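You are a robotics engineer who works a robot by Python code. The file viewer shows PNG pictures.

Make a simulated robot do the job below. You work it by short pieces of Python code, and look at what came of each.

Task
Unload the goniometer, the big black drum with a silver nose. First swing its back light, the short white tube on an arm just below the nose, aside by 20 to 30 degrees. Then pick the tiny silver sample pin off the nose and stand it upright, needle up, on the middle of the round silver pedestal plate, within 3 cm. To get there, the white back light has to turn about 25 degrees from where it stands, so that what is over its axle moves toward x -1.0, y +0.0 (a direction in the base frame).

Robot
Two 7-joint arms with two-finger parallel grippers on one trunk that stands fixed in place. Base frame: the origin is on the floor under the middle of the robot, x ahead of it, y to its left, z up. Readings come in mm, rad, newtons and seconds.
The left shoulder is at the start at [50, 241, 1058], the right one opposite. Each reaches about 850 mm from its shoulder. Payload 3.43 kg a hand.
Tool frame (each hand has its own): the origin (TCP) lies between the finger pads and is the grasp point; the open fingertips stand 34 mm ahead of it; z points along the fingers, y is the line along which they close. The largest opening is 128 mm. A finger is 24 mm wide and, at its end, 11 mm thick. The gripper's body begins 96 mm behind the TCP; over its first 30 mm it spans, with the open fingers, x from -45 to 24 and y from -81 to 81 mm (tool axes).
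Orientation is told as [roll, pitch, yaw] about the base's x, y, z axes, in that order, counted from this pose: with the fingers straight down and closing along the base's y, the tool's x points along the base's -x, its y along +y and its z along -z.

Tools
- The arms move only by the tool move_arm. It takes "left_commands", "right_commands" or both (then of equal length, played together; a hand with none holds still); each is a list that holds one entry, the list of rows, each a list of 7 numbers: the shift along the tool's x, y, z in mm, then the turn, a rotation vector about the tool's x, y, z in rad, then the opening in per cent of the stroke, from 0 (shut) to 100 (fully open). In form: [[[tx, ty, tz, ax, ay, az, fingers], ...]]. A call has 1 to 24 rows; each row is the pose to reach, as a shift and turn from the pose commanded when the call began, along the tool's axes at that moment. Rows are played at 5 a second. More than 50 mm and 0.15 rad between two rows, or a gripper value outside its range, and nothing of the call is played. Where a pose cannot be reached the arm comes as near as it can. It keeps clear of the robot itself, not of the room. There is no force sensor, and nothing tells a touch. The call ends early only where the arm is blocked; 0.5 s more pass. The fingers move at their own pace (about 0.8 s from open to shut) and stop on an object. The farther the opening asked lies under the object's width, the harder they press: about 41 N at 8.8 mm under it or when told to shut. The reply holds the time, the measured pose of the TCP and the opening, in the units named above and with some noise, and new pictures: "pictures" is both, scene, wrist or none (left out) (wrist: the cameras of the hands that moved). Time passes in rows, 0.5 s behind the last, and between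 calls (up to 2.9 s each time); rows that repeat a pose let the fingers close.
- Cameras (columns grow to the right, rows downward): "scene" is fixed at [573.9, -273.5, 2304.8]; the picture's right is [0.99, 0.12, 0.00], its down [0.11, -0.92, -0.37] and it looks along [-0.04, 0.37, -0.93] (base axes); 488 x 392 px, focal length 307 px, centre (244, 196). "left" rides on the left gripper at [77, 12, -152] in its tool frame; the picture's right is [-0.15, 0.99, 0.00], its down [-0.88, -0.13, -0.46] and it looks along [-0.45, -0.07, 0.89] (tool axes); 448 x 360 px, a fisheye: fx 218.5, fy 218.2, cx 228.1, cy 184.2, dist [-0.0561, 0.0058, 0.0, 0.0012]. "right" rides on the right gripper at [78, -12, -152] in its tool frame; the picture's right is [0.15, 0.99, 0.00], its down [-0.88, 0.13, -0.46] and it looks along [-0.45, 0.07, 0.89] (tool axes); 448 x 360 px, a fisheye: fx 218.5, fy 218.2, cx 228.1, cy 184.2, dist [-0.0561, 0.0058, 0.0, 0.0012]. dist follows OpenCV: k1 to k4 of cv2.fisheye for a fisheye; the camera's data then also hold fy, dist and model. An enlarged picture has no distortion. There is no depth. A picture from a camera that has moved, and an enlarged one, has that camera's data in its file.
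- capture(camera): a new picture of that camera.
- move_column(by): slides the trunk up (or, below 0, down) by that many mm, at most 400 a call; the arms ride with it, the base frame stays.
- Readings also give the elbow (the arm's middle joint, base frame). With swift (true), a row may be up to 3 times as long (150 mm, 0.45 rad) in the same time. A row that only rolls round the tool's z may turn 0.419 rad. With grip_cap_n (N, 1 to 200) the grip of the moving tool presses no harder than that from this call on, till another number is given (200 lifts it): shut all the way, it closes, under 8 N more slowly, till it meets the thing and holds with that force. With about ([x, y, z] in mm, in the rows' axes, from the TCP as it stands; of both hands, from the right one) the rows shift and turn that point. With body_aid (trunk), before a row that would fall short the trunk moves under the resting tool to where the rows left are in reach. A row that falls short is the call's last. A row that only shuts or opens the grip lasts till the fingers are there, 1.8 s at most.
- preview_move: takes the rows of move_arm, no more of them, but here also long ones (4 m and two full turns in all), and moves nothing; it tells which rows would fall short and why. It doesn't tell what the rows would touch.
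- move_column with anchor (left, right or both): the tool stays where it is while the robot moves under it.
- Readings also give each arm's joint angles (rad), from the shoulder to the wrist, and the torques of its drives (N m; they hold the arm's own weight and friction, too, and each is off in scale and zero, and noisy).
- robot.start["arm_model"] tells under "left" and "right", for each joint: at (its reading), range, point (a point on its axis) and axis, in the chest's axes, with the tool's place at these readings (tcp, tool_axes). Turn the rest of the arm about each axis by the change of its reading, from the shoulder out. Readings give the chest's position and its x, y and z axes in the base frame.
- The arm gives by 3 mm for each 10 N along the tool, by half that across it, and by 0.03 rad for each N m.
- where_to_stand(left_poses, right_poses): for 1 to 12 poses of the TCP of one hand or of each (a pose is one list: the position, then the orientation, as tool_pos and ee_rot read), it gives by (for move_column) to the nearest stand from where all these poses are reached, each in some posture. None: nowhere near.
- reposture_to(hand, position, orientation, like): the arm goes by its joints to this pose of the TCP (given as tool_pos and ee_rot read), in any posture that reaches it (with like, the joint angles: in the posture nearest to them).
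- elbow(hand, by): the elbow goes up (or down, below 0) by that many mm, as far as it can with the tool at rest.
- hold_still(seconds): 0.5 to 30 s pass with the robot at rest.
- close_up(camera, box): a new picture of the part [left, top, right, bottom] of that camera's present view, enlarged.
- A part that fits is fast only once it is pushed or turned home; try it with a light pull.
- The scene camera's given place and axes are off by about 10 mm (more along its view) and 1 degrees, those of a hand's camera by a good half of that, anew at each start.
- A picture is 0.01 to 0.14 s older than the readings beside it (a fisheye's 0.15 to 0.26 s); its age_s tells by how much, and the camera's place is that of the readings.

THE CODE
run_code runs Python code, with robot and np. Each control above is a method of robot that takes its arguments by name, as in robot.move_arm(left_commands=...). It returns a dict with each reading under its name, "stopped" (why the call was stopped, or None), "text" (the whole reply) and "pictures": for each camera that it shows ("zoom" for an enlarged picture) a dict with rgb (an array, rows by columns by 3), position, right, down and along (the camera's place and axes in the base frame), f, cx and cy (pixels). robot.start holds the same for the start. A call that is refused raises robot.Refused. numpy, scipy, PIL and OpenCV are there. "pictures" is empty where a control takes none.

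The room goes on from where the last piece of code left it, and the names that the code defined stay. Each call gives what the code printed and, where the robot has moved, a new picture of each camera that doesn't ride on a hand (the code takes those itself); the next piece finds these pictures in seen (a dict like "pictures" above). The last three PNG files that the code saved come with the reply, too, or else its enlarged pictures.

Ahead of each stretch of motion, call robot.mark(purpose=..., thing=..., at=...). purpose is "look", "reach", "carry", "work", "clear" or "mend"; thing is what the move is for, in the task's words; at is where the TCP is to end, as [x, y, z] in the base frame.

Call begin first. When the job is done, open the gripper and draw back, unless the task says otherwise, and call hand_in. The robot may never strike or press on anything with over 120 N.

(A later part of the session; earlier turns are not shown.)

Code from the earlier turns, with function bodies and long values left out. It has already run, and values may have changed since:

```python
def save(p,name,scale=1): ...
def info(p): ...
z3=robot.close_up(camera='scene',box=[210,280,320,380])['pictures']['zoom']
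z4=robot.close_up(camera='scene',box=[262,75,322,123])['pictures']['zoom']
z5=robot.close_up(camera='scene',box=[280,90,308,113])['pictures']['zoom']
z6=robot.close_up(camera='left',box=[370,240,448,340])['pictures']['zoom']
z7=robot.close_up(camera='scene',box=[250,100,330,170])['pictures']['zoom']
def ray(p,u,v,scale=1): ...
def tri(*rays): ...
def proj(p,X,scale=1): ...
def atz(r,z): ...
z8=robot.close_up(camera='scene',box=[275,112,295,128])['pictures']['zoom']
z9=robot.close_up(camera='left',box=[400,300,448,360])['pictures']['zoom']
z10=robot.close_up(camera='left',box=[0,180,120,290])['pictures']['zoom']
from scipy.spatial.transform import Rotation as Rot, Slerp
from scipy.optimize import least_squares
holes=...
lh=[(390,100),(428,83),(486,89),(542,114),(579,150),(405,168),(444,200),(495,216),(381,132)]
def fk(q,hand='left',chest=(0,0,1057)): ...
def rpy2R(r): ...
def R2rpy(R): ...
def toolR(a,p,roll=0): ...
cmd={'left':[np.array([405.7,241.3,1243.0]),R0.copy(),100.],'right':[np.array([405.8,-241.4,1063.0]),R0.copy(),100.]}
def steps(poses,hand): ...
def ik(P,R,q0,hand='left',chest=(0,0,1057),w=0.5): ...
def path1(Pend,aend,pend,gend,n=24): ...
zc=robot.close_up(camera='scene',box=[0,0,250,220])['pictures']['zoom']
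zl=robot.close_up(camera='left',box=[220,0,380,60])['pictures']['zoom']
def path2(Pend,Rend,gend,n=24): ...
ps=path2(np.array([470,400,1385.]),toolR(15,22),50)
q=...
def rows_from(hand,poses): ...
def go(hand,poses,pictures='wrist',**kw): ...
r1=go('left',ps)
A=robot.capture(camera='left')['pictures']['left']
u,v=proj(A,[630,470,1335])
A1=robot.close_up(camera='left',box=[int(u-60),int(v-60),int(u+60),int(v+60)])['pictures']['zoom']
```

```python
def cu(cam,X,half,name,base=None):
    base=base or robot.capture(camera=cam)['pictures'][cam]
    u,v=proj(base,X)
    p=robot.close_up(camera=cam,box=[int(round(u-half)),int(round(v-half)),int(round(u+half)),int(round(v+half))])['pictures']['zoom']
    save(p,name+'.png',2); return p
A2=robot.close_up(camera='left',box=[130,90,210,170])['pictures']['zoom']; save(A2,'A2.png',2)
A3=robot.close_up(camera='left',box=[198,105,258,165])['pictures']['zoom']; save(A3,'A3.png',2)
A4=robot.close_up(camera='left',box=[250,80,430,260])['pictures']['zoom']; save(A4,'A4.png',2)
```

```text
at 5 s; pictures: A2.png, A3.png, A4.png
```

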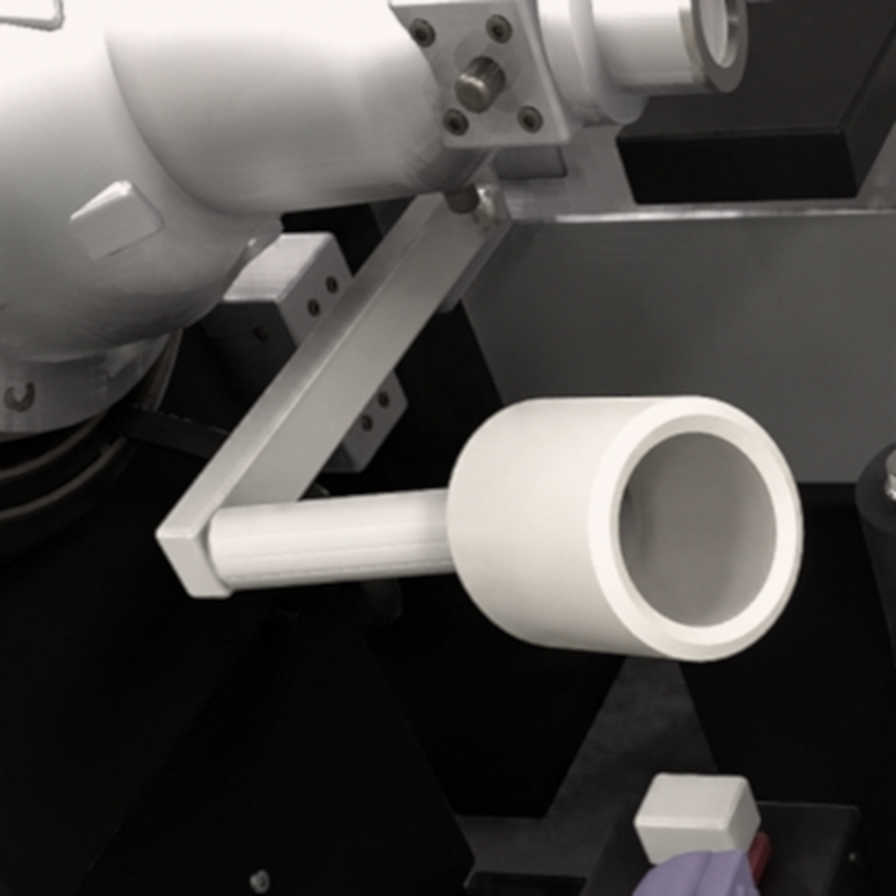

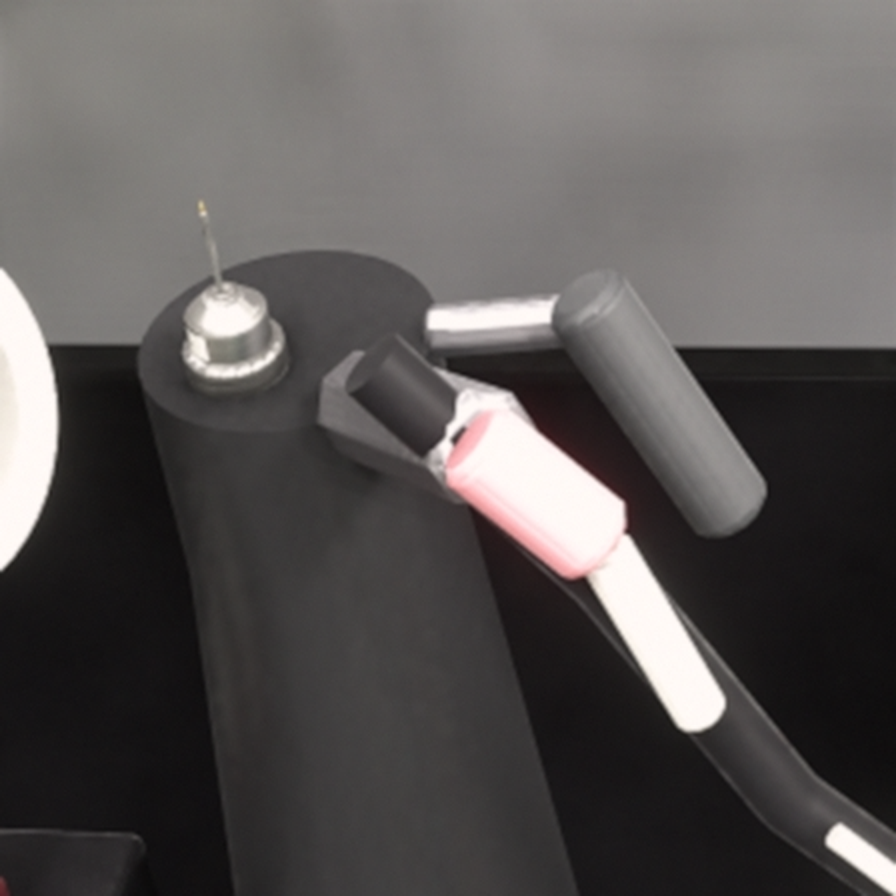

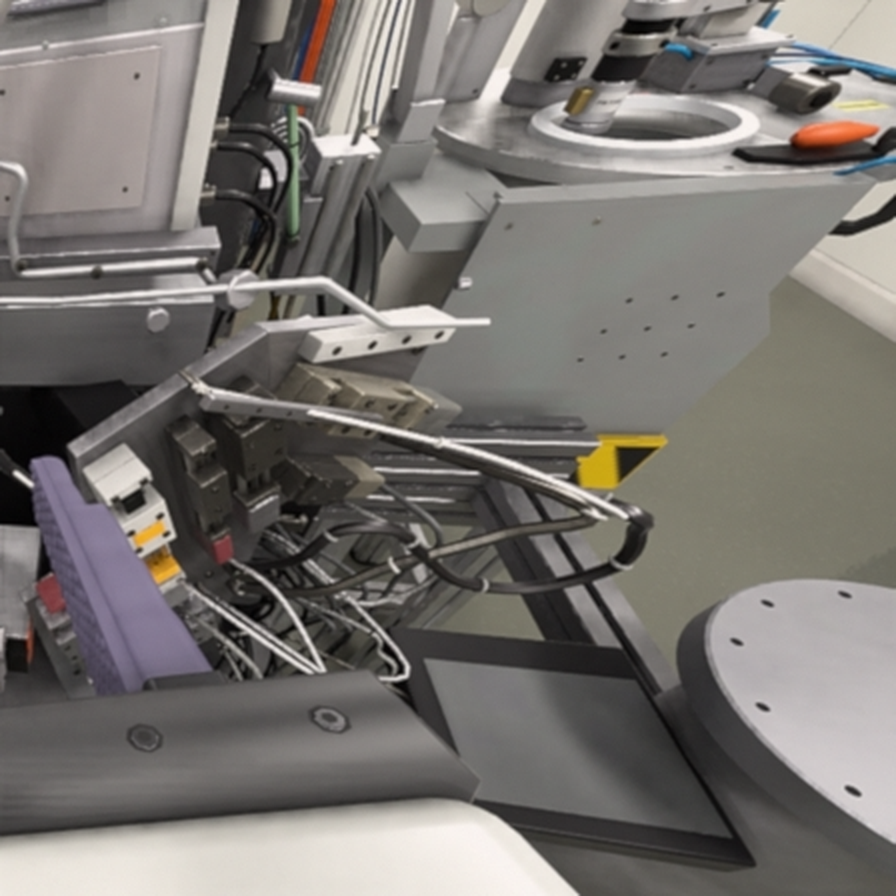

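```python
S1=robot.close_up(camera='scene',box=[200,92,262,142])['pictures']['zoom']; save(S1,'S1.png',2)
A5=robot.close_up(camera='left',box=[160,120,310,270])['pictures']['zoom']; save(A5,'A5.png',2)
A6=robot.close_up(camera='left',box=[385,185,448,275])['pictures']['zoom']; save(A6,'A6.png',2)
def meas(r,hand='left'): return np.array(r[hand+'_tool_pos']),rpy2R(r[hand+'_ee_rot']),r[hand+'_width']
P,R,w=meas(r1)
for sy in (1,-1):
    for sx in (12,-12):
        X=P+R@np.array([sx,sy*w/2,34]); print(sy,sx,X.round(1),proj(S1,X,2).round(),proj(A5,X,2).round())
```

```text
1 12 [ 511.4  377.9 1385.1] [767. 458.] [577. 198.]
1 -12 [ 502.7  375.5 1362.9] [727. 520.] [588. 328.]
-1 12 [ 495.   439.7 1385. ] [728. 231.] [202. 250.]
-1 -12 [ 486.2  437.3 1362.7] [689. 295.] [231. 375.]
at 5 s; pictures: S1.png, A5.png, A6.png
```

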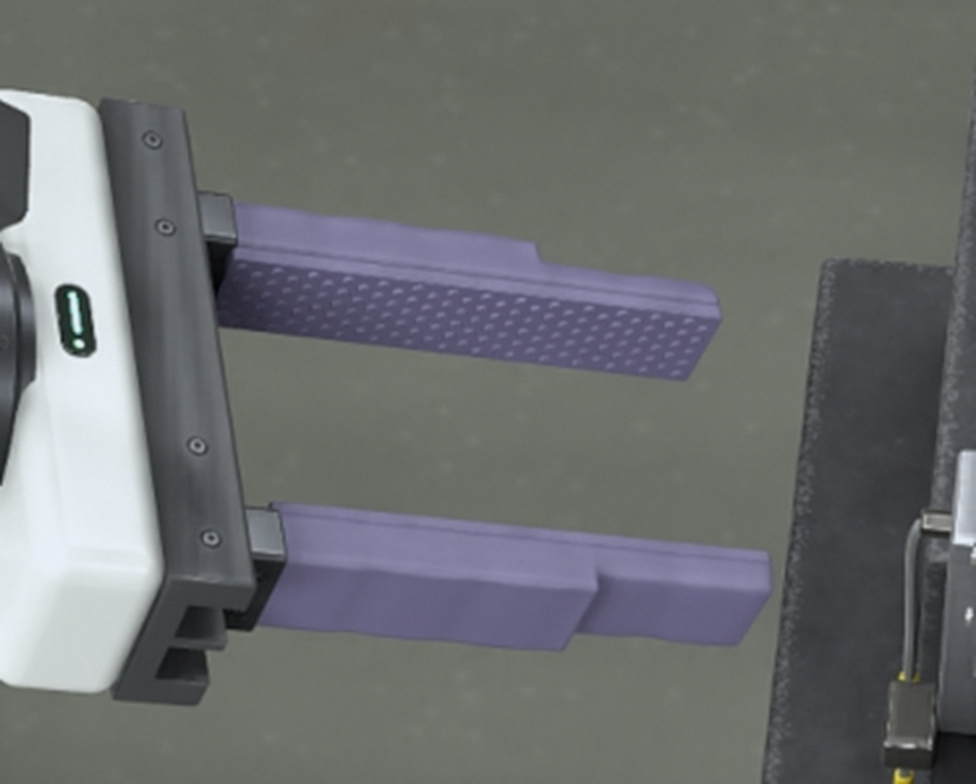

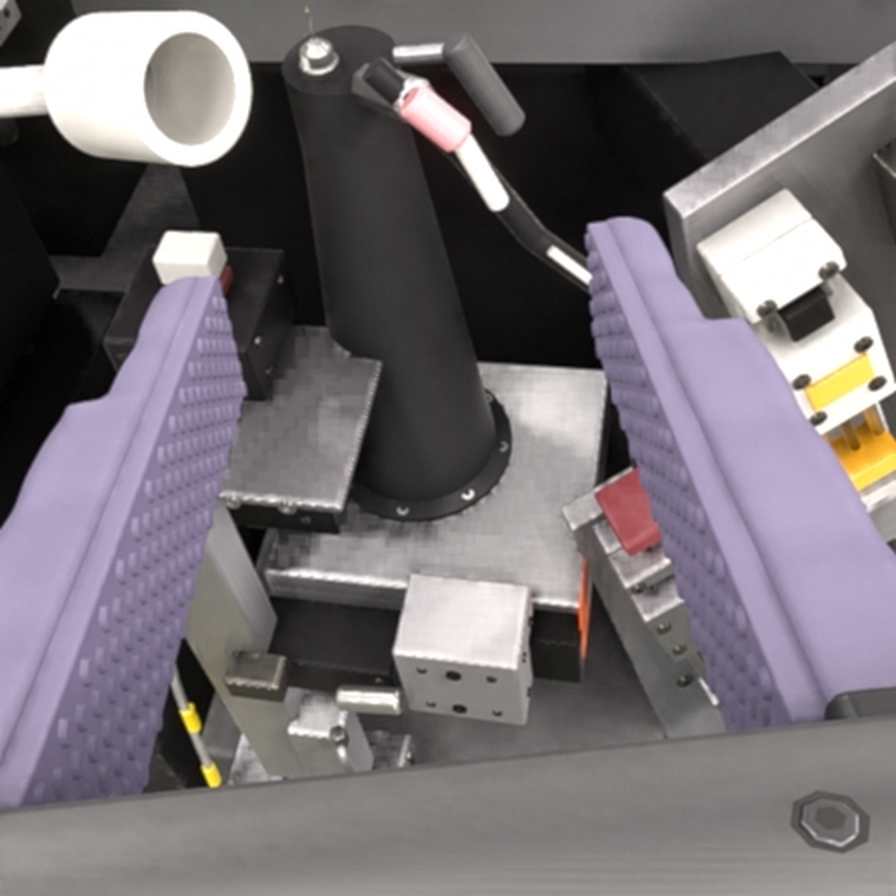

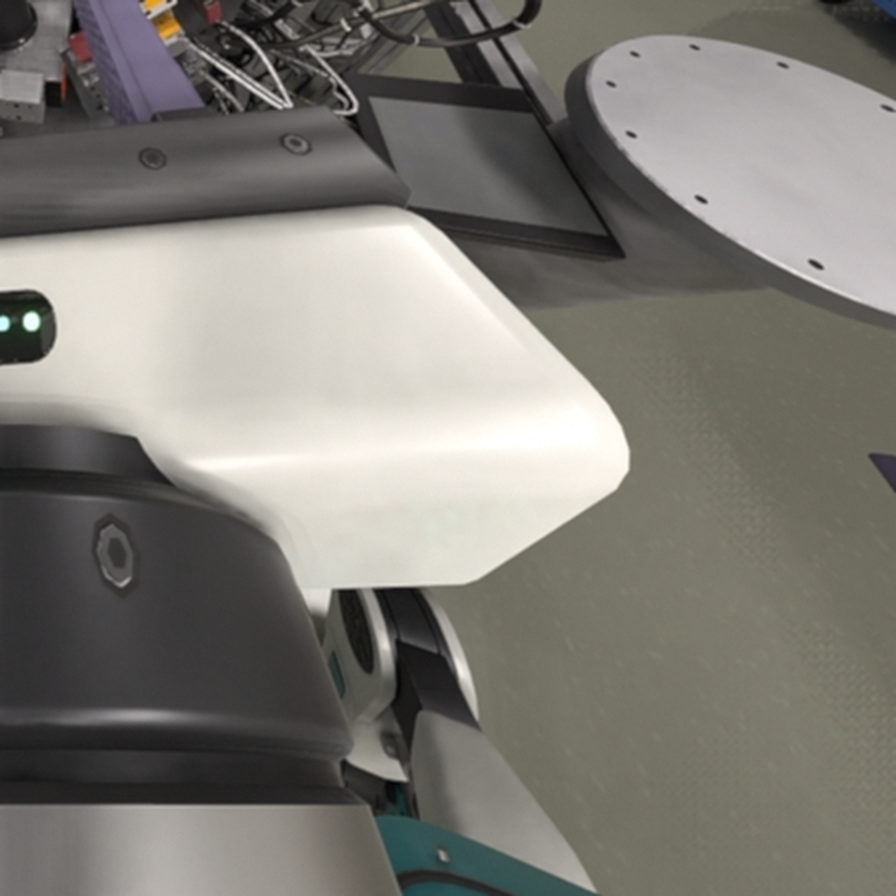

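```python
def kind(p): return 'scene' if abs(p['position'][2]-2304.8)<1 else 'left'
CAL={'scene':np.zeros(6),'left':np.zeros(6)}
def cal(p,c=None):
    c=CAL[kind(p)] if c is None else c
    R=np.array([p['right'],p['down'],p['along']],float).T
    U,_,Vt=np.linalg.svd(R); R=U@Vt
    R2=R@Rot.from_rotvec(c[:3]).as_matrix()
    q={k:v for k,v in p.items() if k!='rgb'}; q['position']=np.array(p['position'])+R@c[3:]; q['right'],q['down'],q['along']=R2.T
    return q
OBS={
'tip':[(z8,508,257),(z9,391,256),(A3,201,207)],
'mouth':[(z4,178,565),(z9,648,246),(A2,698,530)],
'nose':[(z5,412,402),(A1,366,226)],
'rod':[(z4,630,661),(z9,333,362),(A1,536,333)],
'wblock':[(z8,325,283),(z6,472,174),(A2,699,797)],
'armcorner':[(z4,230,241),(A2,157,532)],
'topscrew':[(z4,518,152),(A1,103,107)],
'sidescrew':[(z5,235,160),(A2,473,92)],
'pink':[(z8,197,527),(A3,470,440)],
'blackrod':[(z8,248,422),(A3,375,362)],
'handle':[(z8,520,630),(A3,588,298)],
'disc':[(z8,535,402),(A3,288,340)],
'pinneck':[(z8,497,312),(A3,224,291)],
'b1':[(z7,451,586),(A5,469,494)],
'platecorner':[(z7,316,521),(A5,664,192)],
}
KNOWN=[]
P,R,w=meas(r1)
for (sy,sx),p,u,v in [((1,12),S1,768,551),((-1,12),S1,721,320),((-1,-12),S1,688,379),((1,12),A5,587,224),((1,-12),A5,598,355),((-1,12),A5,218,278),((-1,-12),A5,246,395)]:
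    KNOWN.append((P+R@np.array([sx*0.97,sy*w/2,34]),p,u,v))
def angres(p,X,u,v,c):
    q=cal(p,c); o,d=ray(q,u,v,2); e=X-o; e=e/np.linalg.norm(e)
    return np.cross(d,e)
def BA(verbose=True):
    names=list(OBS); X0=[tri(*[ray(cal(p),u,v,2) for p,u,v in OBS[n]])[0] for n in names]
    def f(x):
        C={'scene':x[:6],'left':x[6:12]}; r=[x[:3]/0.012,x[3:6]/np.array([7,7,15]),x[6:9]/0.007,x[9:12]/4]
        for i,n in enumerate(names):
            for p,u,v in OBS[n]:
                r.append(angres(p,x[12+3*i:15+3*i],u,v,C[kind(p)])/(0.0006 if kind(p)=='scene' else 0.003))
        for X,p,u,v in KNOWN: r.append(angres(p,X,u,v,C[kind(p)])/(0.0012 if kind(p)=='scene' else 0.003))
        return np.concatenate(r)
    s=least_squares(f,np.r_[CAL['scene'],CAL['left'],np.ravel(X0)],loss='soft_l1',x_scale='jac')
    CAL['scene'],CAL['left']=s.x[:6],s.x[6:12]
    out={n:s.x[12+3*i:15+3*i] for i,n in enumerate(names)}
    if verbose:
        print({k:v.round(4).tolist() for k,v in CAL.items()})
        for n in names: print(n,out[n].round(1),[round(float(np.linalg.norm(angres(p,out[n],u,v,None))*np.linalg.norm(out[n]-p['position'])),1) for p,u,v in OBS[n]])
        print([round(float(np.linalg.norm(angres(p,X,u,v,None))*np.linalg.norm(X-p['position'])),1) for X,p,u,v in KNOWN])
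    return out
PT=BA()
ah=[(635,54),(611,84),(631,134),(701,199),(816,264),(695,47),(783,64),(888,107)]
for z in (980,1000,1010,1020,1040):
    Pp=np.array([atz(ray(cal(z3),*h),z) for h in holes]); c=Pp.mean(0)
    o=[z,c.round(1),np.linalg.norm(Pp-c,axis=1).mean().round(1)]
    for pic,hs in ((z10,lh),(A6,ah)):
        Q=np.array([atz(ray(cal(pic),*h,2),z) for h in hs])
        f=least_squares(lambda x:np.hypot(Q[:,0]-x[0],Q[:,1]-x[1])-x[2],[c[0],c[1],130]); o+=[f.x.round(1),np.abs(f.fun).max().round(1)]
    print(*o)
```

```text
{'scene': [-0.0055, -0.0044, 0.0171, 1.3478, -25.6434, -7.4026], 'left': [-0.0085, 0.0029, -0.0012, -2.5883, -5.6381, -5.4678]}
tip [ 644.2  472.  1340.8] [0.1, 1.0, 0.5]
mouth [ 593.7  488.6 1349.9] [0.0, 0.3, 0.2]
nose [ 658.3  493.8 1397.4] [0.0, 0.1]
rod [ 700.1  471.9 1349.8] [0.3, 0.6, 0.3]
wblock [ 627.   527.  1257.7] [0.1, 1.0, 1.2]
armcorner [ 599.5  590.4 1342.6] [0.0, 0.0]
topscrew [ 659.8  550.1 1425.2] [0.2, 0.4]
sidescrew [ 636.2  526.2 1396.9] [0.1, 0.1]
pink [ 610.2  434.7 1335.2] [0.4, 0.7]
blackrod [ 614.9  445.3 1341.5] [0.2, 0.3]
handle [ 649.8  430.8 1325.1] [0.2, 0.3]
disc [ 650.2  467.6 1318.8] [0.0, 0.1]
pinneck [ 644.   472.  1329.9] [0.1, 0.2]
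b1 [ 678.7  460.2 1085.8] [1.0, 24.7]
platecorner [ 614.2  366.  1294.8] [4.1, 6.3]
[1.1, 0.4, 1.2, 0.8, 1.3, 0.2, 0.3]
980 [ 647.9 -295.2  980. ] 123.9 [ 682.1 -359.3  132.5] 3.8 [ 678.6 -363.   132.8] 1.1
1000 [ 646.7 -294.6 1000. ] 122.1 [ 664.8 -330.3  126.1] 3.7 [ 667.  -336.4  127.9] 1.0
1010 [ 646.2 -294.2 1010. ] 121.2 [ 656.2 -315.7  123. ] 3.5 [ 661.2 -323.1  125.5] 1.0
1020 [ 645.6 -293.9 1020. ] 120.2 [ 647.5 -301.2  119.8] 3.4 [ 655.4 -309.8  123.1] 1.0
1040 [ 644.5 -293.3 1040. ] 118.4 [ 630.2 -272.1  113.5] 3.2 [ 643.8 -283.1  118.2] 1.0
at 5 s; pictures: none, as the robot has not moved
```

```python
del OBS['b1'],OBS['platecorner']
Ph=np.array([atz(ray(cal(z3),*h),1028) for h in holes])
H={i:[(z3,holes[i][0]*2+0.5,holes[i][1]*2+0.5)] for i in range(12)}
for pic,hs in ((z10,lh),(A6,ah)):
    for h in hs:
        Q=atz(ray(cal(pic),*h,2),1028); d=np.linalg.norm(Ph-Q,axis=1); i=int(d.argmin()); print(h,i,d[i].round(1))
        if h!=(381,132): H[i].append((pic,*h))
for i in H:
    if len(H[i])>1: OBS['h%d'%i]=H[i]
PT=BA()
A7=robot.close_up(camera='left',box=[150,85,190,125])['pictures']['zoom']; save(A7,'A7.png',2)
S2=robot.close_up(camera='scene',box=[285,70,335,110])['pictures']['zoom']; save(S2,'S2.png',2)
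z11=robot.close_up(camera='scene',box=[245,130,335,265])['pictures']['zoom']; save(z11,'z11.png',2)
```

```text
(390, 100) 8 6.9
(428, 83) 9 5.9
(486, 89) 10 3.8
(542, 114) 11 4.1
(579, 150) 0 3.1
(405, 168) 6 10.6
(444, 200) 5 4.5
(495, 216) 4 10.1
(381, 132) 7 7.4
(635, 54) 2 6.6
(611, 84) 1 5.7
(631, 134) 0 6.1
(701, 199) 11 6.6
(816, 264) 10 7.3
(695, 47) 3 7.2
(783, 64) 4 10.2
(888, 107) 5 10.6
{'scene': [-0.0033, -0.0033, 0.0153, -0.0113, -23.822, -0.7855], 'left': [-0.0194, 0.0017, -0.0012, -2.4614, -8.0716, -4.2517]}
tip [ 642.7  471.5 1340.7] [0.1, 1.3, 1.2]
mouth [ 592.4  488.1 1349.6] [0.2, 0.6, 0.5]
nose [ 656.9  493.7 1396. ] [0.1, 0.1]
rod [ 698.3  471.5 1349.8] [0.2, 1.2, 1.8]
wblock [ 625.7  526.5 1257.7] [0.1, 0.1, 0.2]
armcorner [ 598.2  589.9 1341.7] [0.1, 0.3]
topscrew [ 658.3  549.8 1423.6] [0.4, 1.0]
sidescrew [ 634.8  525.8 1395.7] [0.2, 0.4]
pink [ 609.1  434.8 1334.2] [0.5, 0.8]
blackrod [ 613.7  445.4 1340.5] [0.2, 0.3]
handle [ 648.6  431.2 1323.9] [0.1, 0.2]
disc [ 648.9  467.9 1317.5] [0.1, 0.1]
pinneck [ 642.8  472.1 1328.7] [0.1, 0.3]
h0 [ 644.4 -171.5 1031.5] [0.1, 0.2, 1.4]
h1 [ 704.1 -186.2 1031.2] [0.0, 0.3]
h2 [ 747.5 -229.6 1031.1] [0.1, 0.6]
h3 [ 764.1 -288.9 1031.4] [0.1, 0.6]
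h4 [ 747.7 -347.8 1031.2] [0.0, 2.0, 2.6]
h5 [ 704.6 -391.6 1033.1] [0.0, 1.6, 2.5]
h6 [ 645.6 -408.7 1028.5] [0.1, 1.2]
h8 [ 542.6 -349.7 1028.6] [0.1, 1.3]
h9 [ 526.7 -290.6 1028.6] [0.2, 1.3]
h10 [ 542.  -230.5 1031.4] [0.1, 1.3, 2.7]
h11 [ 585.  -187.6 1031. ] [0.2, 0.8, 2.2]
[1.1, 0.8, 0.3, 0.8, 1.0, 0.1, 0.1]
at 5 s; pictures: A7.png, S2.png, z11.png
```

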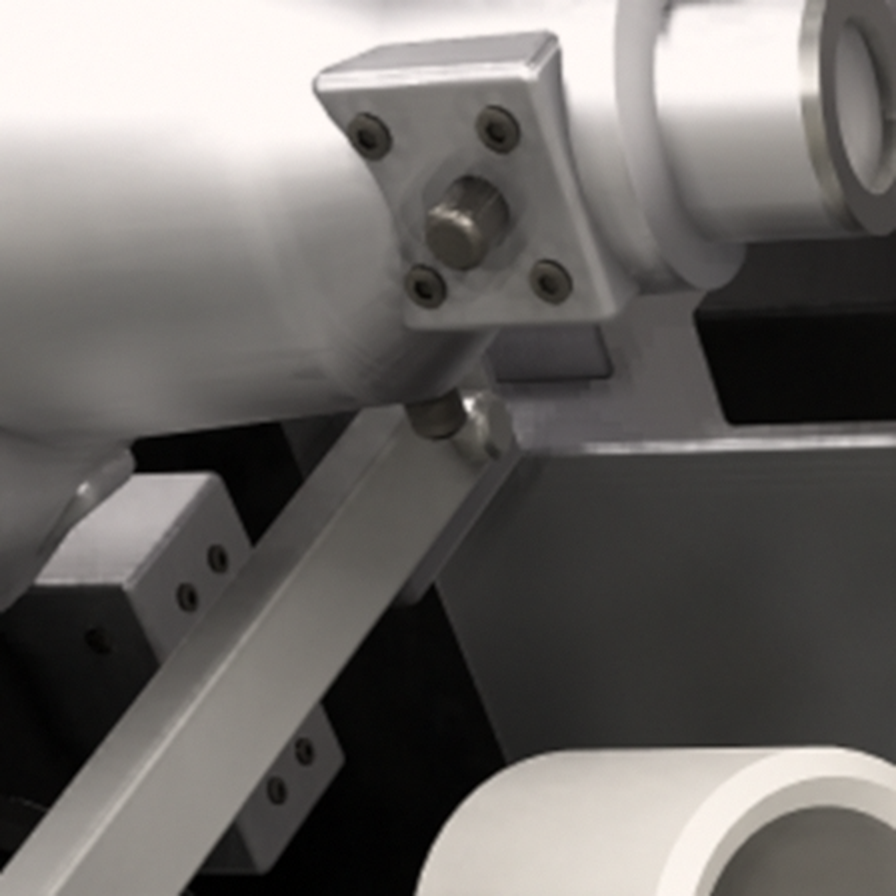

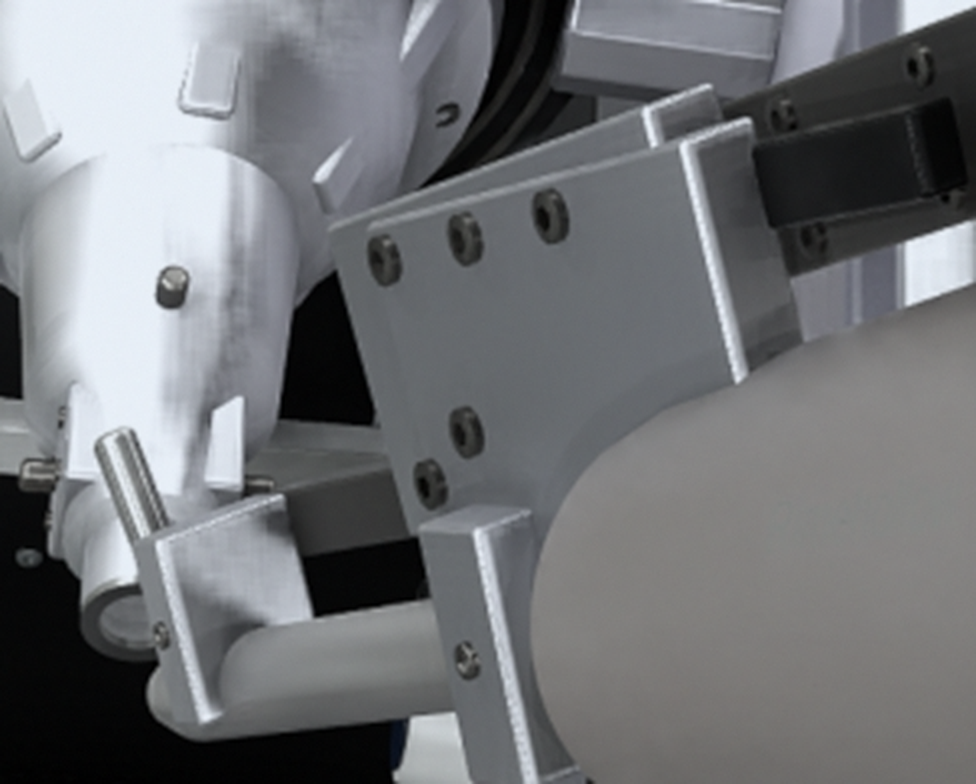

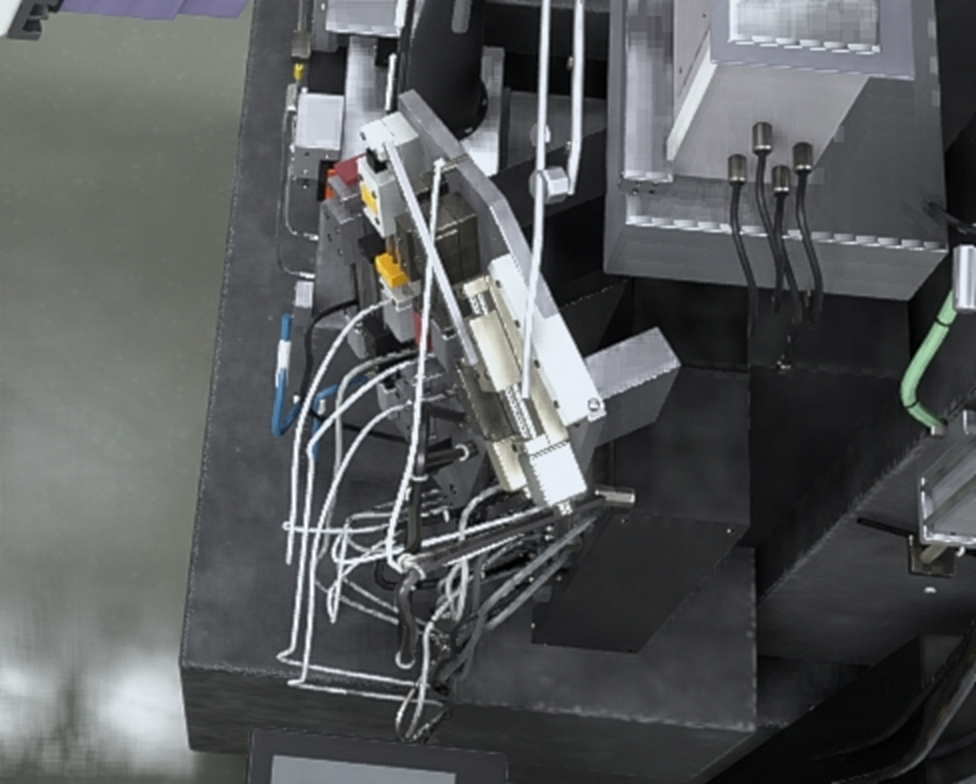

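```python
def aty(r,y):
    o,d=r; return np.round(o+d*(y-o[1])/d[1],1)
def R_(p,u,v): return ray(cal(p),u,v,2)
def plane(p,a,b):
    o,d1=R_(p,*a);_,d2=R_(p,*b); n=np.cross(d1,d2); return o,n/np.linalg.norm(n)
def hit(r,pl):
    o,d=r; return np.round(o+d*((pl[0]-o)@pl[1])/(d@pl[1]),1)
pl=plane(z4,(230,241),(690,274))
for uv in [(157,532),(300,355),(415,197)]: print('top +y edge',hit(R_(A2,*uv),pl))
pl=plane(z4,(228,266),(690,298))
for uv in [(195,536),(330,356),(445,200)]: print('top -y edge',hit(R_(A2,*uv),pl))
for y in (570,575,580): print('axle',y,aty(R_(A7,492,430),y),aty(R_(A7,478,420),y))
print('lower corner',aty(R_(A2,230,594),580),aty(R_(A2,190,594),590))
# rod axis
pl=plane(z4,(250,285),(262,410))
for uv in [(225,547),(447,530)]: print('rod',hit(R_(A2,*uv),pl))
# tube
pl=plane(z4,(178,565),(258,488))
for uv in [(698,530),(620,526),(545,521)]: print('tube axis',hit(R_(A2,*uv),pl))
o,d1=R_(A2,698,396);_,d2=R_(A2,698,661); print('dia',np.linalg.norm(d1-d2)*np.linalg.norm(PT['mouth']-o))
print('nozzle',tri(R_(z5,455,520),R_(A1,497,130)))
```

```text
top +y edge [ 600.1  591.4 1340.1]
top +y edge [ 661.2  597.3 1334.1]
top +y edge [ 715.3  596.5 1335.8]
top -y edge [ 599.9  584.3 1339.6]
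top -y edge [ 656.9  587.6 1336.8]
top -y edge [ 715.   589.8 1335.2]
axle 570 [ 700.5  570.  1341.2] [ 698.4  570.  1343.6]
axle 575 [ 708.5  575.  1336.8] [ 706.4  575.  1339.3]
axle 580 [ 716.5  580.  1332.5] [ 714.3  580.  1335. ]
lower corner [ 595.9  580.  1330.8] [ 598.   590.  1328.7]
rod [ 604.2  583.7 1334. ]
rod [ 610.   544.1 1334.2]
tube axis [ 592.6  488.6 1348.9]
tube axis [ 602.3  507.2 1341.8]
tube axis [ 612.6  527.  1334.5]
dia 38.46818089561818
nozzle (array([ 660.7,  461.4, 1414. ]), [1.7, 1.7])
at 5 s; pictures: none, as the robot has not moved
```

```python
AX=np.array([715,582,1333.]); yaw0=np.radians(2); ADIR=-np.array([-np.sin(yaw0),np.cos(yaw0),0])
TB0=np.array([612.6,527,1334.5]); TM0=np.array([592.5,488.3,1349.3]); TR=19.2
def rotax(X,th): return AX+Rot.from_rotvec(ADIR*np.radians(th)).apply(X-AX)
def fingerpts(P,R,w=0):
    g=[(x,s*(w/2+y),z) for x in (-12,-6,0,6,12) for s in (1,-1) for y in (0,3,6,9,11) for z in np.arange(34,-10,-1.)]
    return P+np.array(g)@R.T
def dcyl(Q,a,b,r):
    L=np.linalg.norm(b-a);u=(b-a)/L;t=(Q-a)@u;rad=np.linalg.norm(Q-a-np.outer(t,u),axis=1)-r
    ax=np.maximum(-t,t-L)
    return np.where((rad<0)&(ax<0),np.maximum(rad,ax),np.hypot(np.maximum(rad,0),np.maximum(ax,0)))
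Rp=toolR(-12,25)
def contact(th):
    a,b=rotax(TB0,th),rotax(TM0,th); c=rotax(TB0*0.62+TM0*0.38,th)
    corner=c+np.array([5*np.cos(np.radians(12)),-1,45])
    for dz in np.arange(0,50,0.1):
        P=corner-np.array([0,0,dz])-Rp@np.array([-12,0,34]); Q=fingerpts(P,Rp); d=dcyl(Q,a,b,TR)
        if d.min()<=0: 
            k=d.argmin(); return P,corner-np.array([0,0,dz]),Rp.T@(Q[k]-P),(Q[k]-a)@(b-a)/np.linalg.norm(b-a)
for th in (0,5,10,15,20,25,30): print(th,[np.round(x,1) for x in contact(th)],rotax(TM0,th).round(),rotax(TB0,th).round())
for h in (0,130):
    q=np.array(r1['left_joint angles']); ch=(0,0,1057+h)
    for nm,P,R in [('pre',contact(0)[0]+[0,0,12],Rp),('end',contact(25)[0],Rp),('pin',np.array([646,471,1320])-toolR(-15,25)@np.array([-12,0,34]),toolR(-15,25)),('back',np.array([520,470,1400.]),toolR(-15,25)),('mid',np.array([520,150,1400.]),toolR(-25,25)),('mid2',np.array([580,-130,1250.]),toolR(-40,25)),('plate',np.array([645,-290,1033])-toolR(-45,25)@np.array([-12,0,34]),toolR(-45,25))]:
        q,e=ik(P,R,q,chest=ch); print(h,nm,P.round(),q.round(2),round(e,1),fk(q,chest=ch)[2][3].round(),fk(q,chest=ch)[2][5].round())
```

```text
0 [array([ 584.7,  516.6, 1387.1]), array([ 609.9,  511.3, 1361.8]), array([-12.,  11.,  33.]), np.float64(33.6)] [ 592.  488. 1349.] [ 613.  527. 1334.]
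5 [array([ 584.5,  516.6, 1376.3]), array([ 609.7,  511.3, 1351.1]), array([-12.,  11.,  33.]), np.float64(32.4)] [ 592.  488. 1338.] [ 613.  527. 1325.]
10 [array([ 585.1,  516.7, 1365.7]), array([ 610.3,  511.3, 1340.5]), array([-12.,  11.,  33.]), np.float64(31.2)] [ 592.  488. 1327.] [ 614.  527. 1316.]
15 [array([ 586.7,  516.7, 1355.3]), array([ 611.8,  511.4, 1330.1]), array([-12.,  11.,  33.]), np.float64(30.1)] [ 593.  488. 1316.] [ 616.  527. 1307.]
20 [array([ 589. ,  516.8, 1345.2]), array([ 614.2,  511.4, 1320. ]), array([-12.,   6.,  34.]), np.float64(24.1)] [ 595.  488. 1305.] [ 618.  527. 1299.]
25 [array([ 592.2,  516.9, 1335.7]), array([ 617.4,  511.6, 1310.5]), array([-12.,  -0.,  34.]), np.float64(17.5)] [ 597.  488. 1295.] [ 622.  527. 1290.]
30 [array([ 596.2,  517. , 1326.9]), array([ 621.3,  511.7, 1301.7]), array([-12.,  -6.,  34.]), np.float64(11.0)] [ 601.  489. 1284.] [ 626.  527. 1282.]
0 pre [ 585.  517. 1399.] [ 2.5   0.59 -1.45  0.13 -1.44  1.46 -0.58] 18.7 [ 209.  398. 1273.] [ 364.  549. 1482.]
0 end [ 592.  517. 1336.] [ 2.42  0.58 -1.42  0.03 -1.42  1.46 -0.68] 10.6 [ 226.  395. 1261.] [ 390.  569. 1444.]
0 pin [ 621.  478. 1345.] [ 2.38  0.52 -1.39  0.03 -1.39  1.43 -0.66] 2.8 [ 239.  378. 1262.] [ 416.  535. 1447.]
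0 back [ 520.  470. 1400.] [ 2.54  0.84 -1.4   0.68 -1.44  1.57 -0.28] 0.0 [ 173.  458. 1243.] [ 313.  525. 1500.]
0 mid [ 520.  150. 1400.] [ 2.48  0.59 -1.39  1.23 -1.42  1.37  0.39] 0.0 [ 211.  398. 1271.] [ 326.  240. 1500.]
0 mid2 [ 580. -130. 1250.] [ 2.19  0.13 -1.48  1.22 -1.61  0.93  0.61] 0.0 [ 301.  262. 1238.] [ 416.    8. 1350.]
0 plate [ 627. -272. 1058.] [ 1.86 -0.25 -1.67  0.89 -1.85  0.59  0.67] 0.0 [ 333.  144. 1138.] [ 476. -121. 1158.]
130 pre [ 585.  517. 1399.] [ 2.25  1.11 -1.42  1.01 -1.41  1.28 -0.26] 0.0 [ 169.  511. 1286.] [ 375.  561. 1499.]
130 end [ 592.  517. 1336.] [ 2.13  1.25 -1.46  1.21 -1.38  1.13 -0.23] 0.0 [ 148.  529. 1251.] [ 383.  561. 1435.]
130 pin [ 621.  478. 1345.] [ 2.11  1.14 -1.46  1.15 -1.36  1.11 -0.23] 0.0 [ 174.  515. 1265.] [ 414.  533. 1445.]
130 back [ 520.  470. 1400.] [ 2.3   1.28 -1.39  1.37 -1.4   1.35 -0.07] 0.0 [ 129.  532. 1262.] [ 313.  525. 1500.]
130 mid [ 520.  150. 1400.] [ 2.3   0.86 -1.41  1.77 -1.57  1.19  0.65] 0.0 [ 210.  463. 1334.] [ 326.  240. 1500.]
130 mid2 [ 580. -130. 1250.] [ 1.96  0.23 -1.54  1.55 -2.01  0.85  0.93] 0.0 [ 333.  293. 1304.] [ 416.    8. 1350.]
130 plate [ 627. -272. 1058.] [ 1.58 -0.24 -1.7   0.96 -2.31  0.51  0.93] 0.0 [ 347.  150. 1187.] [ 476. -121. 1158.]
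at 5 s; pictures: none, as the robot has not moved
```

```python
def seg(hand,way,maxd=40,maxr=0.13,n=None,ease=True):
    # smooth path through way points [(P,R,g),...] from the commanded pose
    from scipy.interpolate import PchipInterpolator
    W=[cmd[hand]]+list(way)
    L=[max(np.linalg.norm(b[0]-a[0])/maxd,Rot.from_matrix(a[1].T@b[1]).magnitude()/maxr,1e-3) for a,b in zip(W,W[1:])]
    s=np.r_[0,np.cumsum(L)]; n=n or int(np.ceil(s[-1]*(1.25 if ease else 1)))
    fp=PchipInterpolator(s,np.array([w[0] for w in W])); sl=Slerp(s,Rot.from_matrix([w[1] for w in W]))
    t=np.arange(1,n+1)/n
    if ease: t=0.6*t+0.4*(3*t**2-2*t**3)
    t=np.clip(t*s[-1],0,s[-1])
    return [(fp(x),sl(x).as_matrix(),float(np.interp(x,s,[w[2] for w in W]))) for x in t]
Ppre=contact(0)[0]+np.array([0,0,13])
robot.mark(purpose='reach',thing='back light',at=Ppre.round().tolist())
rc=robot.move_column(by=130,anchor='left'); print(rc['text'])
```

```text
clock: 7.9
left_tool_pos: [469.5, 399.4, 1385.2]
left_ee_rot: [0.006, 1.189, -2.874]
left_width: 63.9
left_joint angles: [2.543, 1.25, -1.607, 1.983, -1.901, 1.553, 0.867]
left_joint torques: [8.79, -5.35, 5.08, -2.14, -0.79, -0.76, 0.0]
left_elbow: [117.1, 531.3, 1284.5]
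right_tool_pos: [405.9, -241.0, 1192.6]
right_ee_rot: [0.001, 0.001, -0.001]
right_width: 128.0
right_joint angles: [2.053, 0.834, -1.417, 1.716, -1.143, 2.009, -2.138]
right_joint torques: [10.87, -1.91, 5.53, -1.75, 0.01, 0.08, -0.02]
right_elbow: [245.4, -460.1, 1294.1]
trunk travel left (down, up): [-359.0, 42.0]
chest position: [0.3, 0.1, 1187.8]
chest axes: [[1.0, 0.0, 0.0001], [0.0, 1.0, 0.0], [-0.0001, 0.0, 1.0]]
at 8 s; pictures: scene
```

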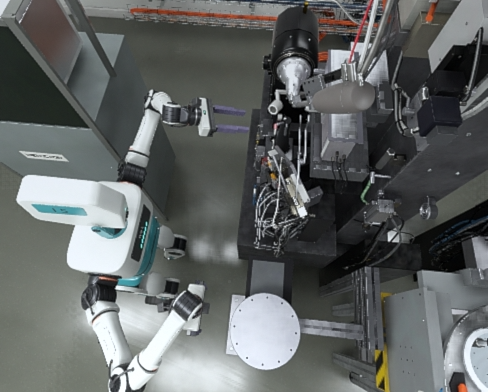

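```python
ps=seg('left',[(np.array([525,478,1406.]),toolR(-3,24),0),(Ppre,Rp,0)],maxd=25,maxr=0.1)
print(len(ps),steps(ps,'left'))
pv=robot.preview_move(left_commands=[rows_from('left',ps)])['text']; print(pv)
if 'every row' in pv:
    r2=go('left',ps)
    robot.hold_still(seconds=0.5) if False else None
    B=robot.capture(camera='left')['pictures']['left']; save(B,'B.png',2)
    B1=cu('left',[625,520,1345],70,'B1',cal(B)); B2=cu('left',[635,458,1325],30,'B2',cal(B))
```

```text
9 [(14.8, 0.044), (18.5, 0.057), (20.7, 0.066), (21.6, 0.071), (21.4, 0.073), (20.9, 0.051), (20.2, 0.045), (18.0, 0.039), (14.4, 0.03)]
every row is in reach
clock: 10.1
left_tool_pos: [583.5, 515.4, 1401.7]
left_ee_rot: [0.004, 1.137, 2.932]
left_width: 0.0
left_joint angles: [2.306, 1.115, -1.513, 1.014, -1.358, 1.257, -0.262]
left_joint torques: [12.43, -5.13, 4.83, 0.69, 0.23, -1.28, 0.13]
left_elbow: [164.5, 512.0, 1292.4]
right_tool_pos: [405.9, -241.1, 1193.1]
right_ee_rot: [0.001, 0.001, -0.001]
right_width: 128.0
right_joint angles: [2.053, 0.834, -1.417, 1.714, -1.143, 2.009, -2.138]
right_joint torques: [10.69, -2.54, 5.49, -1.6, 0.02, 0.03, -0.02]
right_elbow: [245.9, -456.3, 1294.6]
left joints allow a turn about the tool's z of: [2.618, -3.316]
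trunk travel left (down, up): [-359.0, 42.0]
chest position: [0.3, 0.1, 1187.8]
chest axes: [[1.0, 0.0, 0.0001], [0.0, 1.0, 0.0], [-0.0001, 0.0, 1.0]]
cmd [ 584.7  516.6 1400.1] [0.    1.134 2.932] stopped None
at 10 s; pictures: scene, B.png, B1.png, B2.png
```

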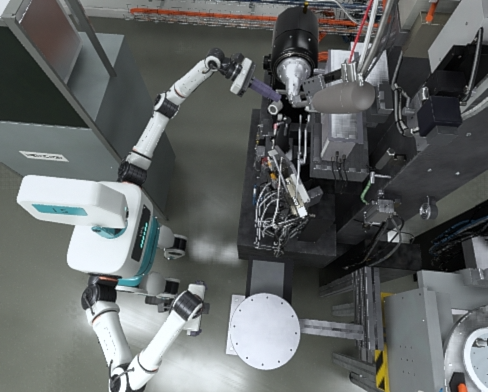

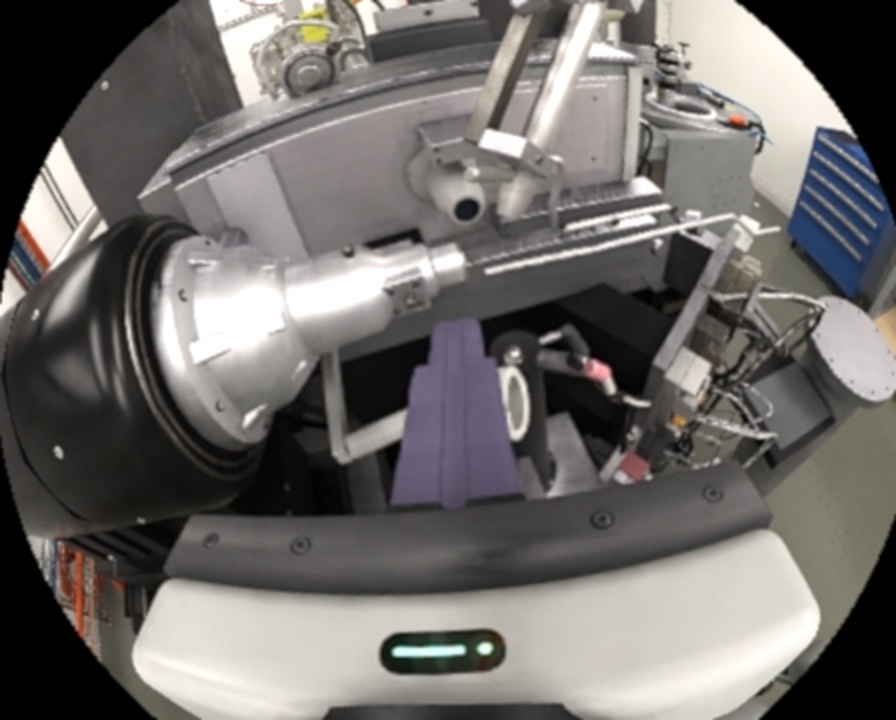

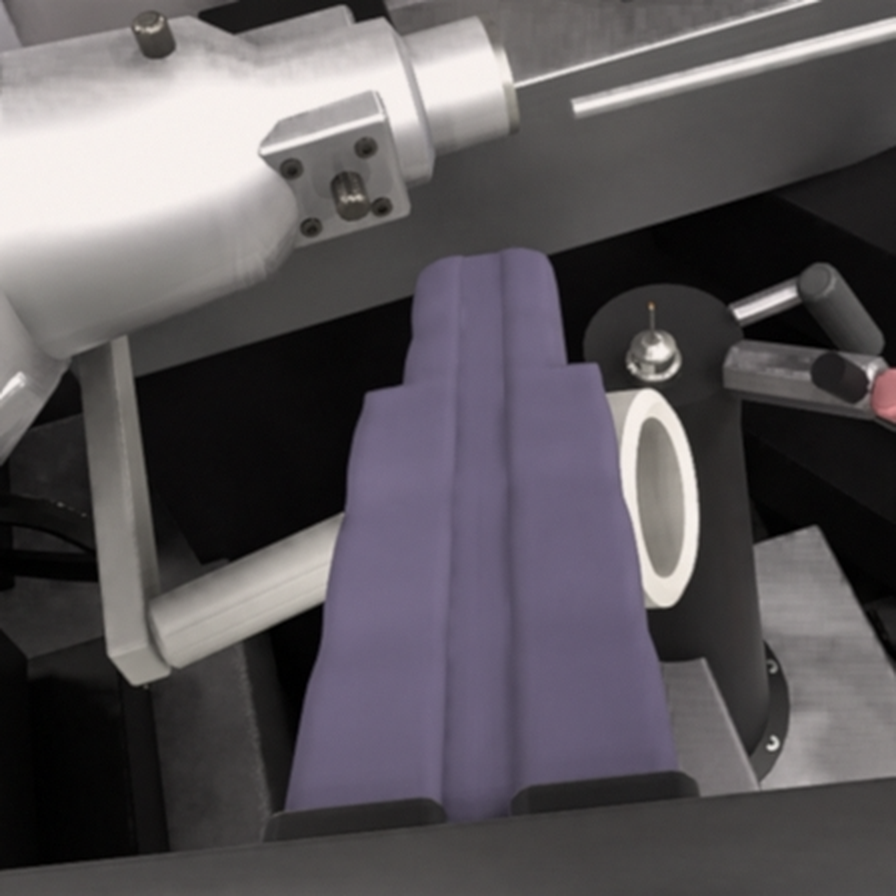

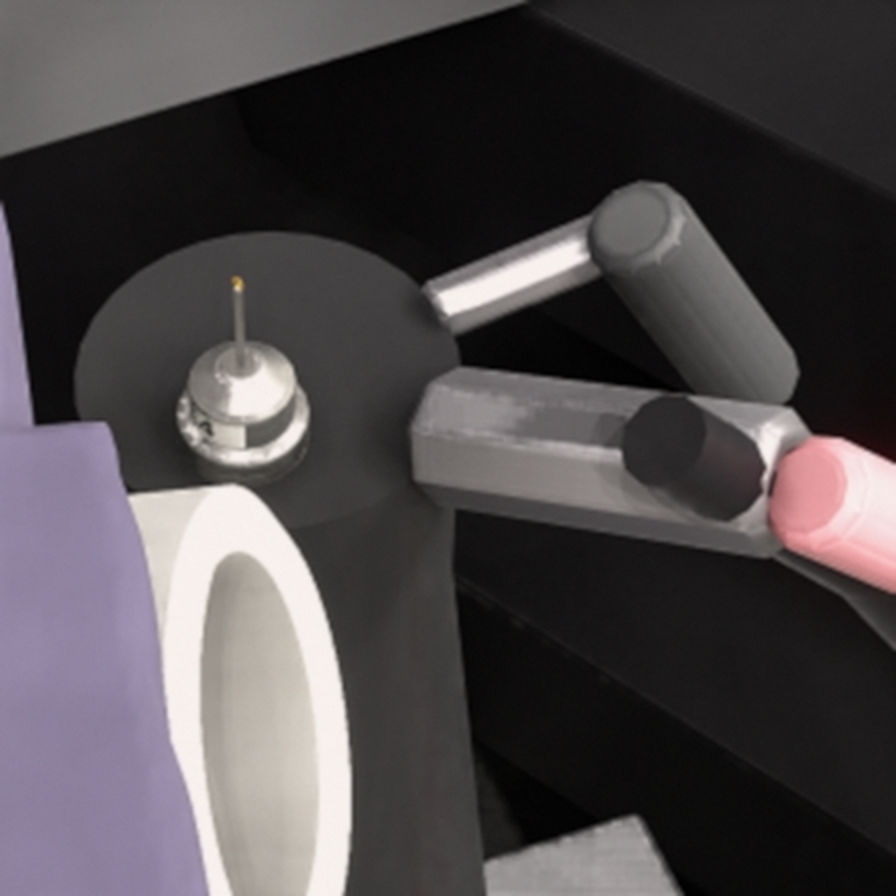

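```python
OBS['tip'].append((B2,237,282)); OBS['pinneck'].append((B2,240,362)); OBS['mouth'].append((B1,659,497))
OBS['rod'].append((B1,574,109)); OBS['topscrew'].append((B1,150,22)); OBS['sidescrew'].append((B1,354,207))
OBS['armcorner'].append((B1,108,655)); OBS['pink'].append((B2,808,490)); OBS['blackrod'].append((B2,664,440)); OBS['handle'].append((B2,633,224)); OBS['disc'].append((B2,268,378))
OBS['s1']=[(A7,367,136),(B1,291,168)];OBS['s2']=[(A7,498,129),(B1,366,147)];OBS['s3']=[(A7,425,287),(B1,311,228)];OBS['s4']=[(A7,550,282),(B1,382,207)]
OBS['hexA']=[(z8,421,429),(B2,455,368),(A3,357,352)]
PT=BA()
for k in ('s1',):pass
print('arm far top edges',[hit(R_(B1,*uv),plane(z4,(230,241),(690,274))) for uv in [(108,655),(95,500),(80,370)]])
print('arm far top edges',[hit(R_(B1,*uv),plane(A2,(157,532),(415,197))) for uv in [(108,655),(95,500),(80,370)]])
print('arm far top edges',[hit(R_(B1,*uv),plane(A2,(195,536),(445,200))) for uv in [(143,648),(128,490),(112,345)]])
```

```text
{'scene': [0.0049, -0.0019, 0.0215, -3.5015, -10.3411, -16.6734], 'left': [-0.0051, 0.0028, 0.0096, -2.187, -4.7716, -8.2296]}
tip [ 645.3  470.5 1342.4] [0.1, 2.4, 0.9, 0.3]
mouth [ 594.5  487.7 1351.6] [0.2, 2.4, 0.6, 0.4]
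nose [ 659.9  492.3 1399. ] [0.0, 0.1]
rod [ 701.3  469.  1352. ] [0.8, 0.9, 1.2, 1.1]
wblock [ 628.2  525.8 1260.5] [0.1, 0.2, 0.1]
armcorner [ 601.5  591.3 1344.6] [0.7, 0.7, 1.0]
topscrew [ 661.4  547.6 1428.8] [0.4, 1.4, 0.4]
sidescrew [ 637.8  524.8 1399.3] [0.1, 0.6, 0.3]
pink [ 610.9  433.5 1335.6] [0.4, 0.8, 0.1]
blackrod [ 615.8  444.4 1341.8] [0.2, 0.4, 0.1]
handle [ 651.   429.4 1325.5] [0.2, 0.3, 0.1]
disc [ 651.3  466.2 1319.9] [0.2, 0.3, 0.3]
pinneck [ 645.3  470.7 1330.9] [0.1, 0.3, 0.1]
h0 [ 642.5 -179.1 1022.9] [0.2, 0.7, 2.5]
h1 [ 702.7 -194.5 1024.7] [0.1, 1.0]
h2 [ 746.3 -238.7 1024.8] [0.1, 1.2]
h3 [ 762.6 -298.8 1024.8] [0.1, 0.9]
h4 [ 746.1 -358.7 1020.9] [0.1, 3.2, 4.4]
h5 [ 702.  -402.8 1022.8] [0.0, 2.6, 3.2]
h6 [ 642.1 -419.8 1017.4] [0.2, 1.9]
h8 [ 537.9 -359.2 1019.2] [0.2, 1.9]
h9 [ 522.1 -299.1 1019.8] [0.2, 1.7]
h10 [ 538.1 -238.2 1022.6] [0.1, 1.2, 2.9]
h11 [ 582.  -195.  1022.4] [0.2, 1.0, 3.1]
s1 [ 644.1  533.1 1406. ] [1.0, 0.3]
s2 [ 643.9  520.  1405.9] [0.8, 0.3]
s3 [ 644.2  533.1 1391.7] [0.7, 0.3]
s4 [ 643.8  520.1 1391.9] [0.7, 0.3]
hexA [ 637.2  453.3 1330.1] [0.2, 0.6, 1.6]
[1.5, 0.2, 0.8, 1.6, 2.2, 0.3, 0.2]
arm far top edges [array([ 603.9,  592.6, 1342.6]), array([ 638.3,  591.2, 1344.3]), array([ 674. ,  591.3, 1344.4])]
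arm far top edges [array([ 603.7,  592.5, 1342.8]), array([ 638.8,  591.4, 1343.7]), array([ 674.7,  591.5, 1343.7])]
arm far top edges [array([ 603.7,  586.4, 1341.4]), array([ 639.5,  584.9, 1342.7]), array([ 679.1,  583.9, 1343.7])]
at 10 s; pictures: none, as the robot has not moved
```

```python
ths=[0,3.5,7.5,11.5,15.5,19,22,24.3,25.3]
ps=[(Ppre-np.array([0,0,6]),Rp,0)]+[(contact(t)[0]+np.array([1.5,0,0]),Rp,0) for t in ths]
print(steps(ps,'left'))
robot.mark(purpose='work',thing='back light',at=ps[-1][0].round().tolist())
r3=go('left',ps)
C=robot.capture(camera='left')['pictures']['left']
C1=cu('left',[630,520,1315],70,'C1',cal(C)); C2=cu('left',[640,462,1328],30,'C2',cal(C))
S3=robot.close_up(camera='scene',box=[255,80,315,128])['pictures']['zoom']; save(S3,'S3.png',2)
```

```text
[(6.0, 0.0), (7.2, 0.0), (7.5, 0.0), (8.6, 0.0), (8.5, 0.0), (8.4, 0.0), (7.4, 0.0), (6.1, 0.0), (4.6, 0.0), (2.0, 0.0)]
clock: 12.5
left_tool_pos: [593.7, 517.6, 1336.0]
left_ee_rot: [0.006, 1.136, 2.936]
left_width: 0.0
left_joint angles: [2.218, 1.251, -1.588, 1.208, -1.326, 1.094, -0.239]
left_joint torques: [11.88, -5.09, 5.75, 0.28, -0.07, -0.94, 0.14]
left_elbow: [142.7, 530.1, 1258.8]
right_tool_pos: [406.0, -241.3, 1193.0]
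right_ee_rot: [0.001, 0.001, -0.001]
right_width: 128.0
right_joint angles: [2.053, 0.834, -1.417, 1.714, -1.143, 2.009, -2.138]
right_joint torques: [10.8, -2.22, 5.38, -1.44, 0.0, 0.02, -0.02]
right_elbow: [245.9, -456.3, 1294.6]
left joints allow a turn about the tool's z of: [2.793, -3.142]
trunk travel left (down, up): [-359.0, 42.0]
chest position: [0.4, -0.1, 1187.9]
chest axes: [[1.0, 0.0, 0.0], [0.0, 1.0, 0.0002], [0.0, -0.0002, 1.0]]
cmd [ 593.9  516.9 1335.1] [0.    1.134 2.932] stopped None
at 12 s; pictures: scene, C1.png, C2.png, S3.png
```

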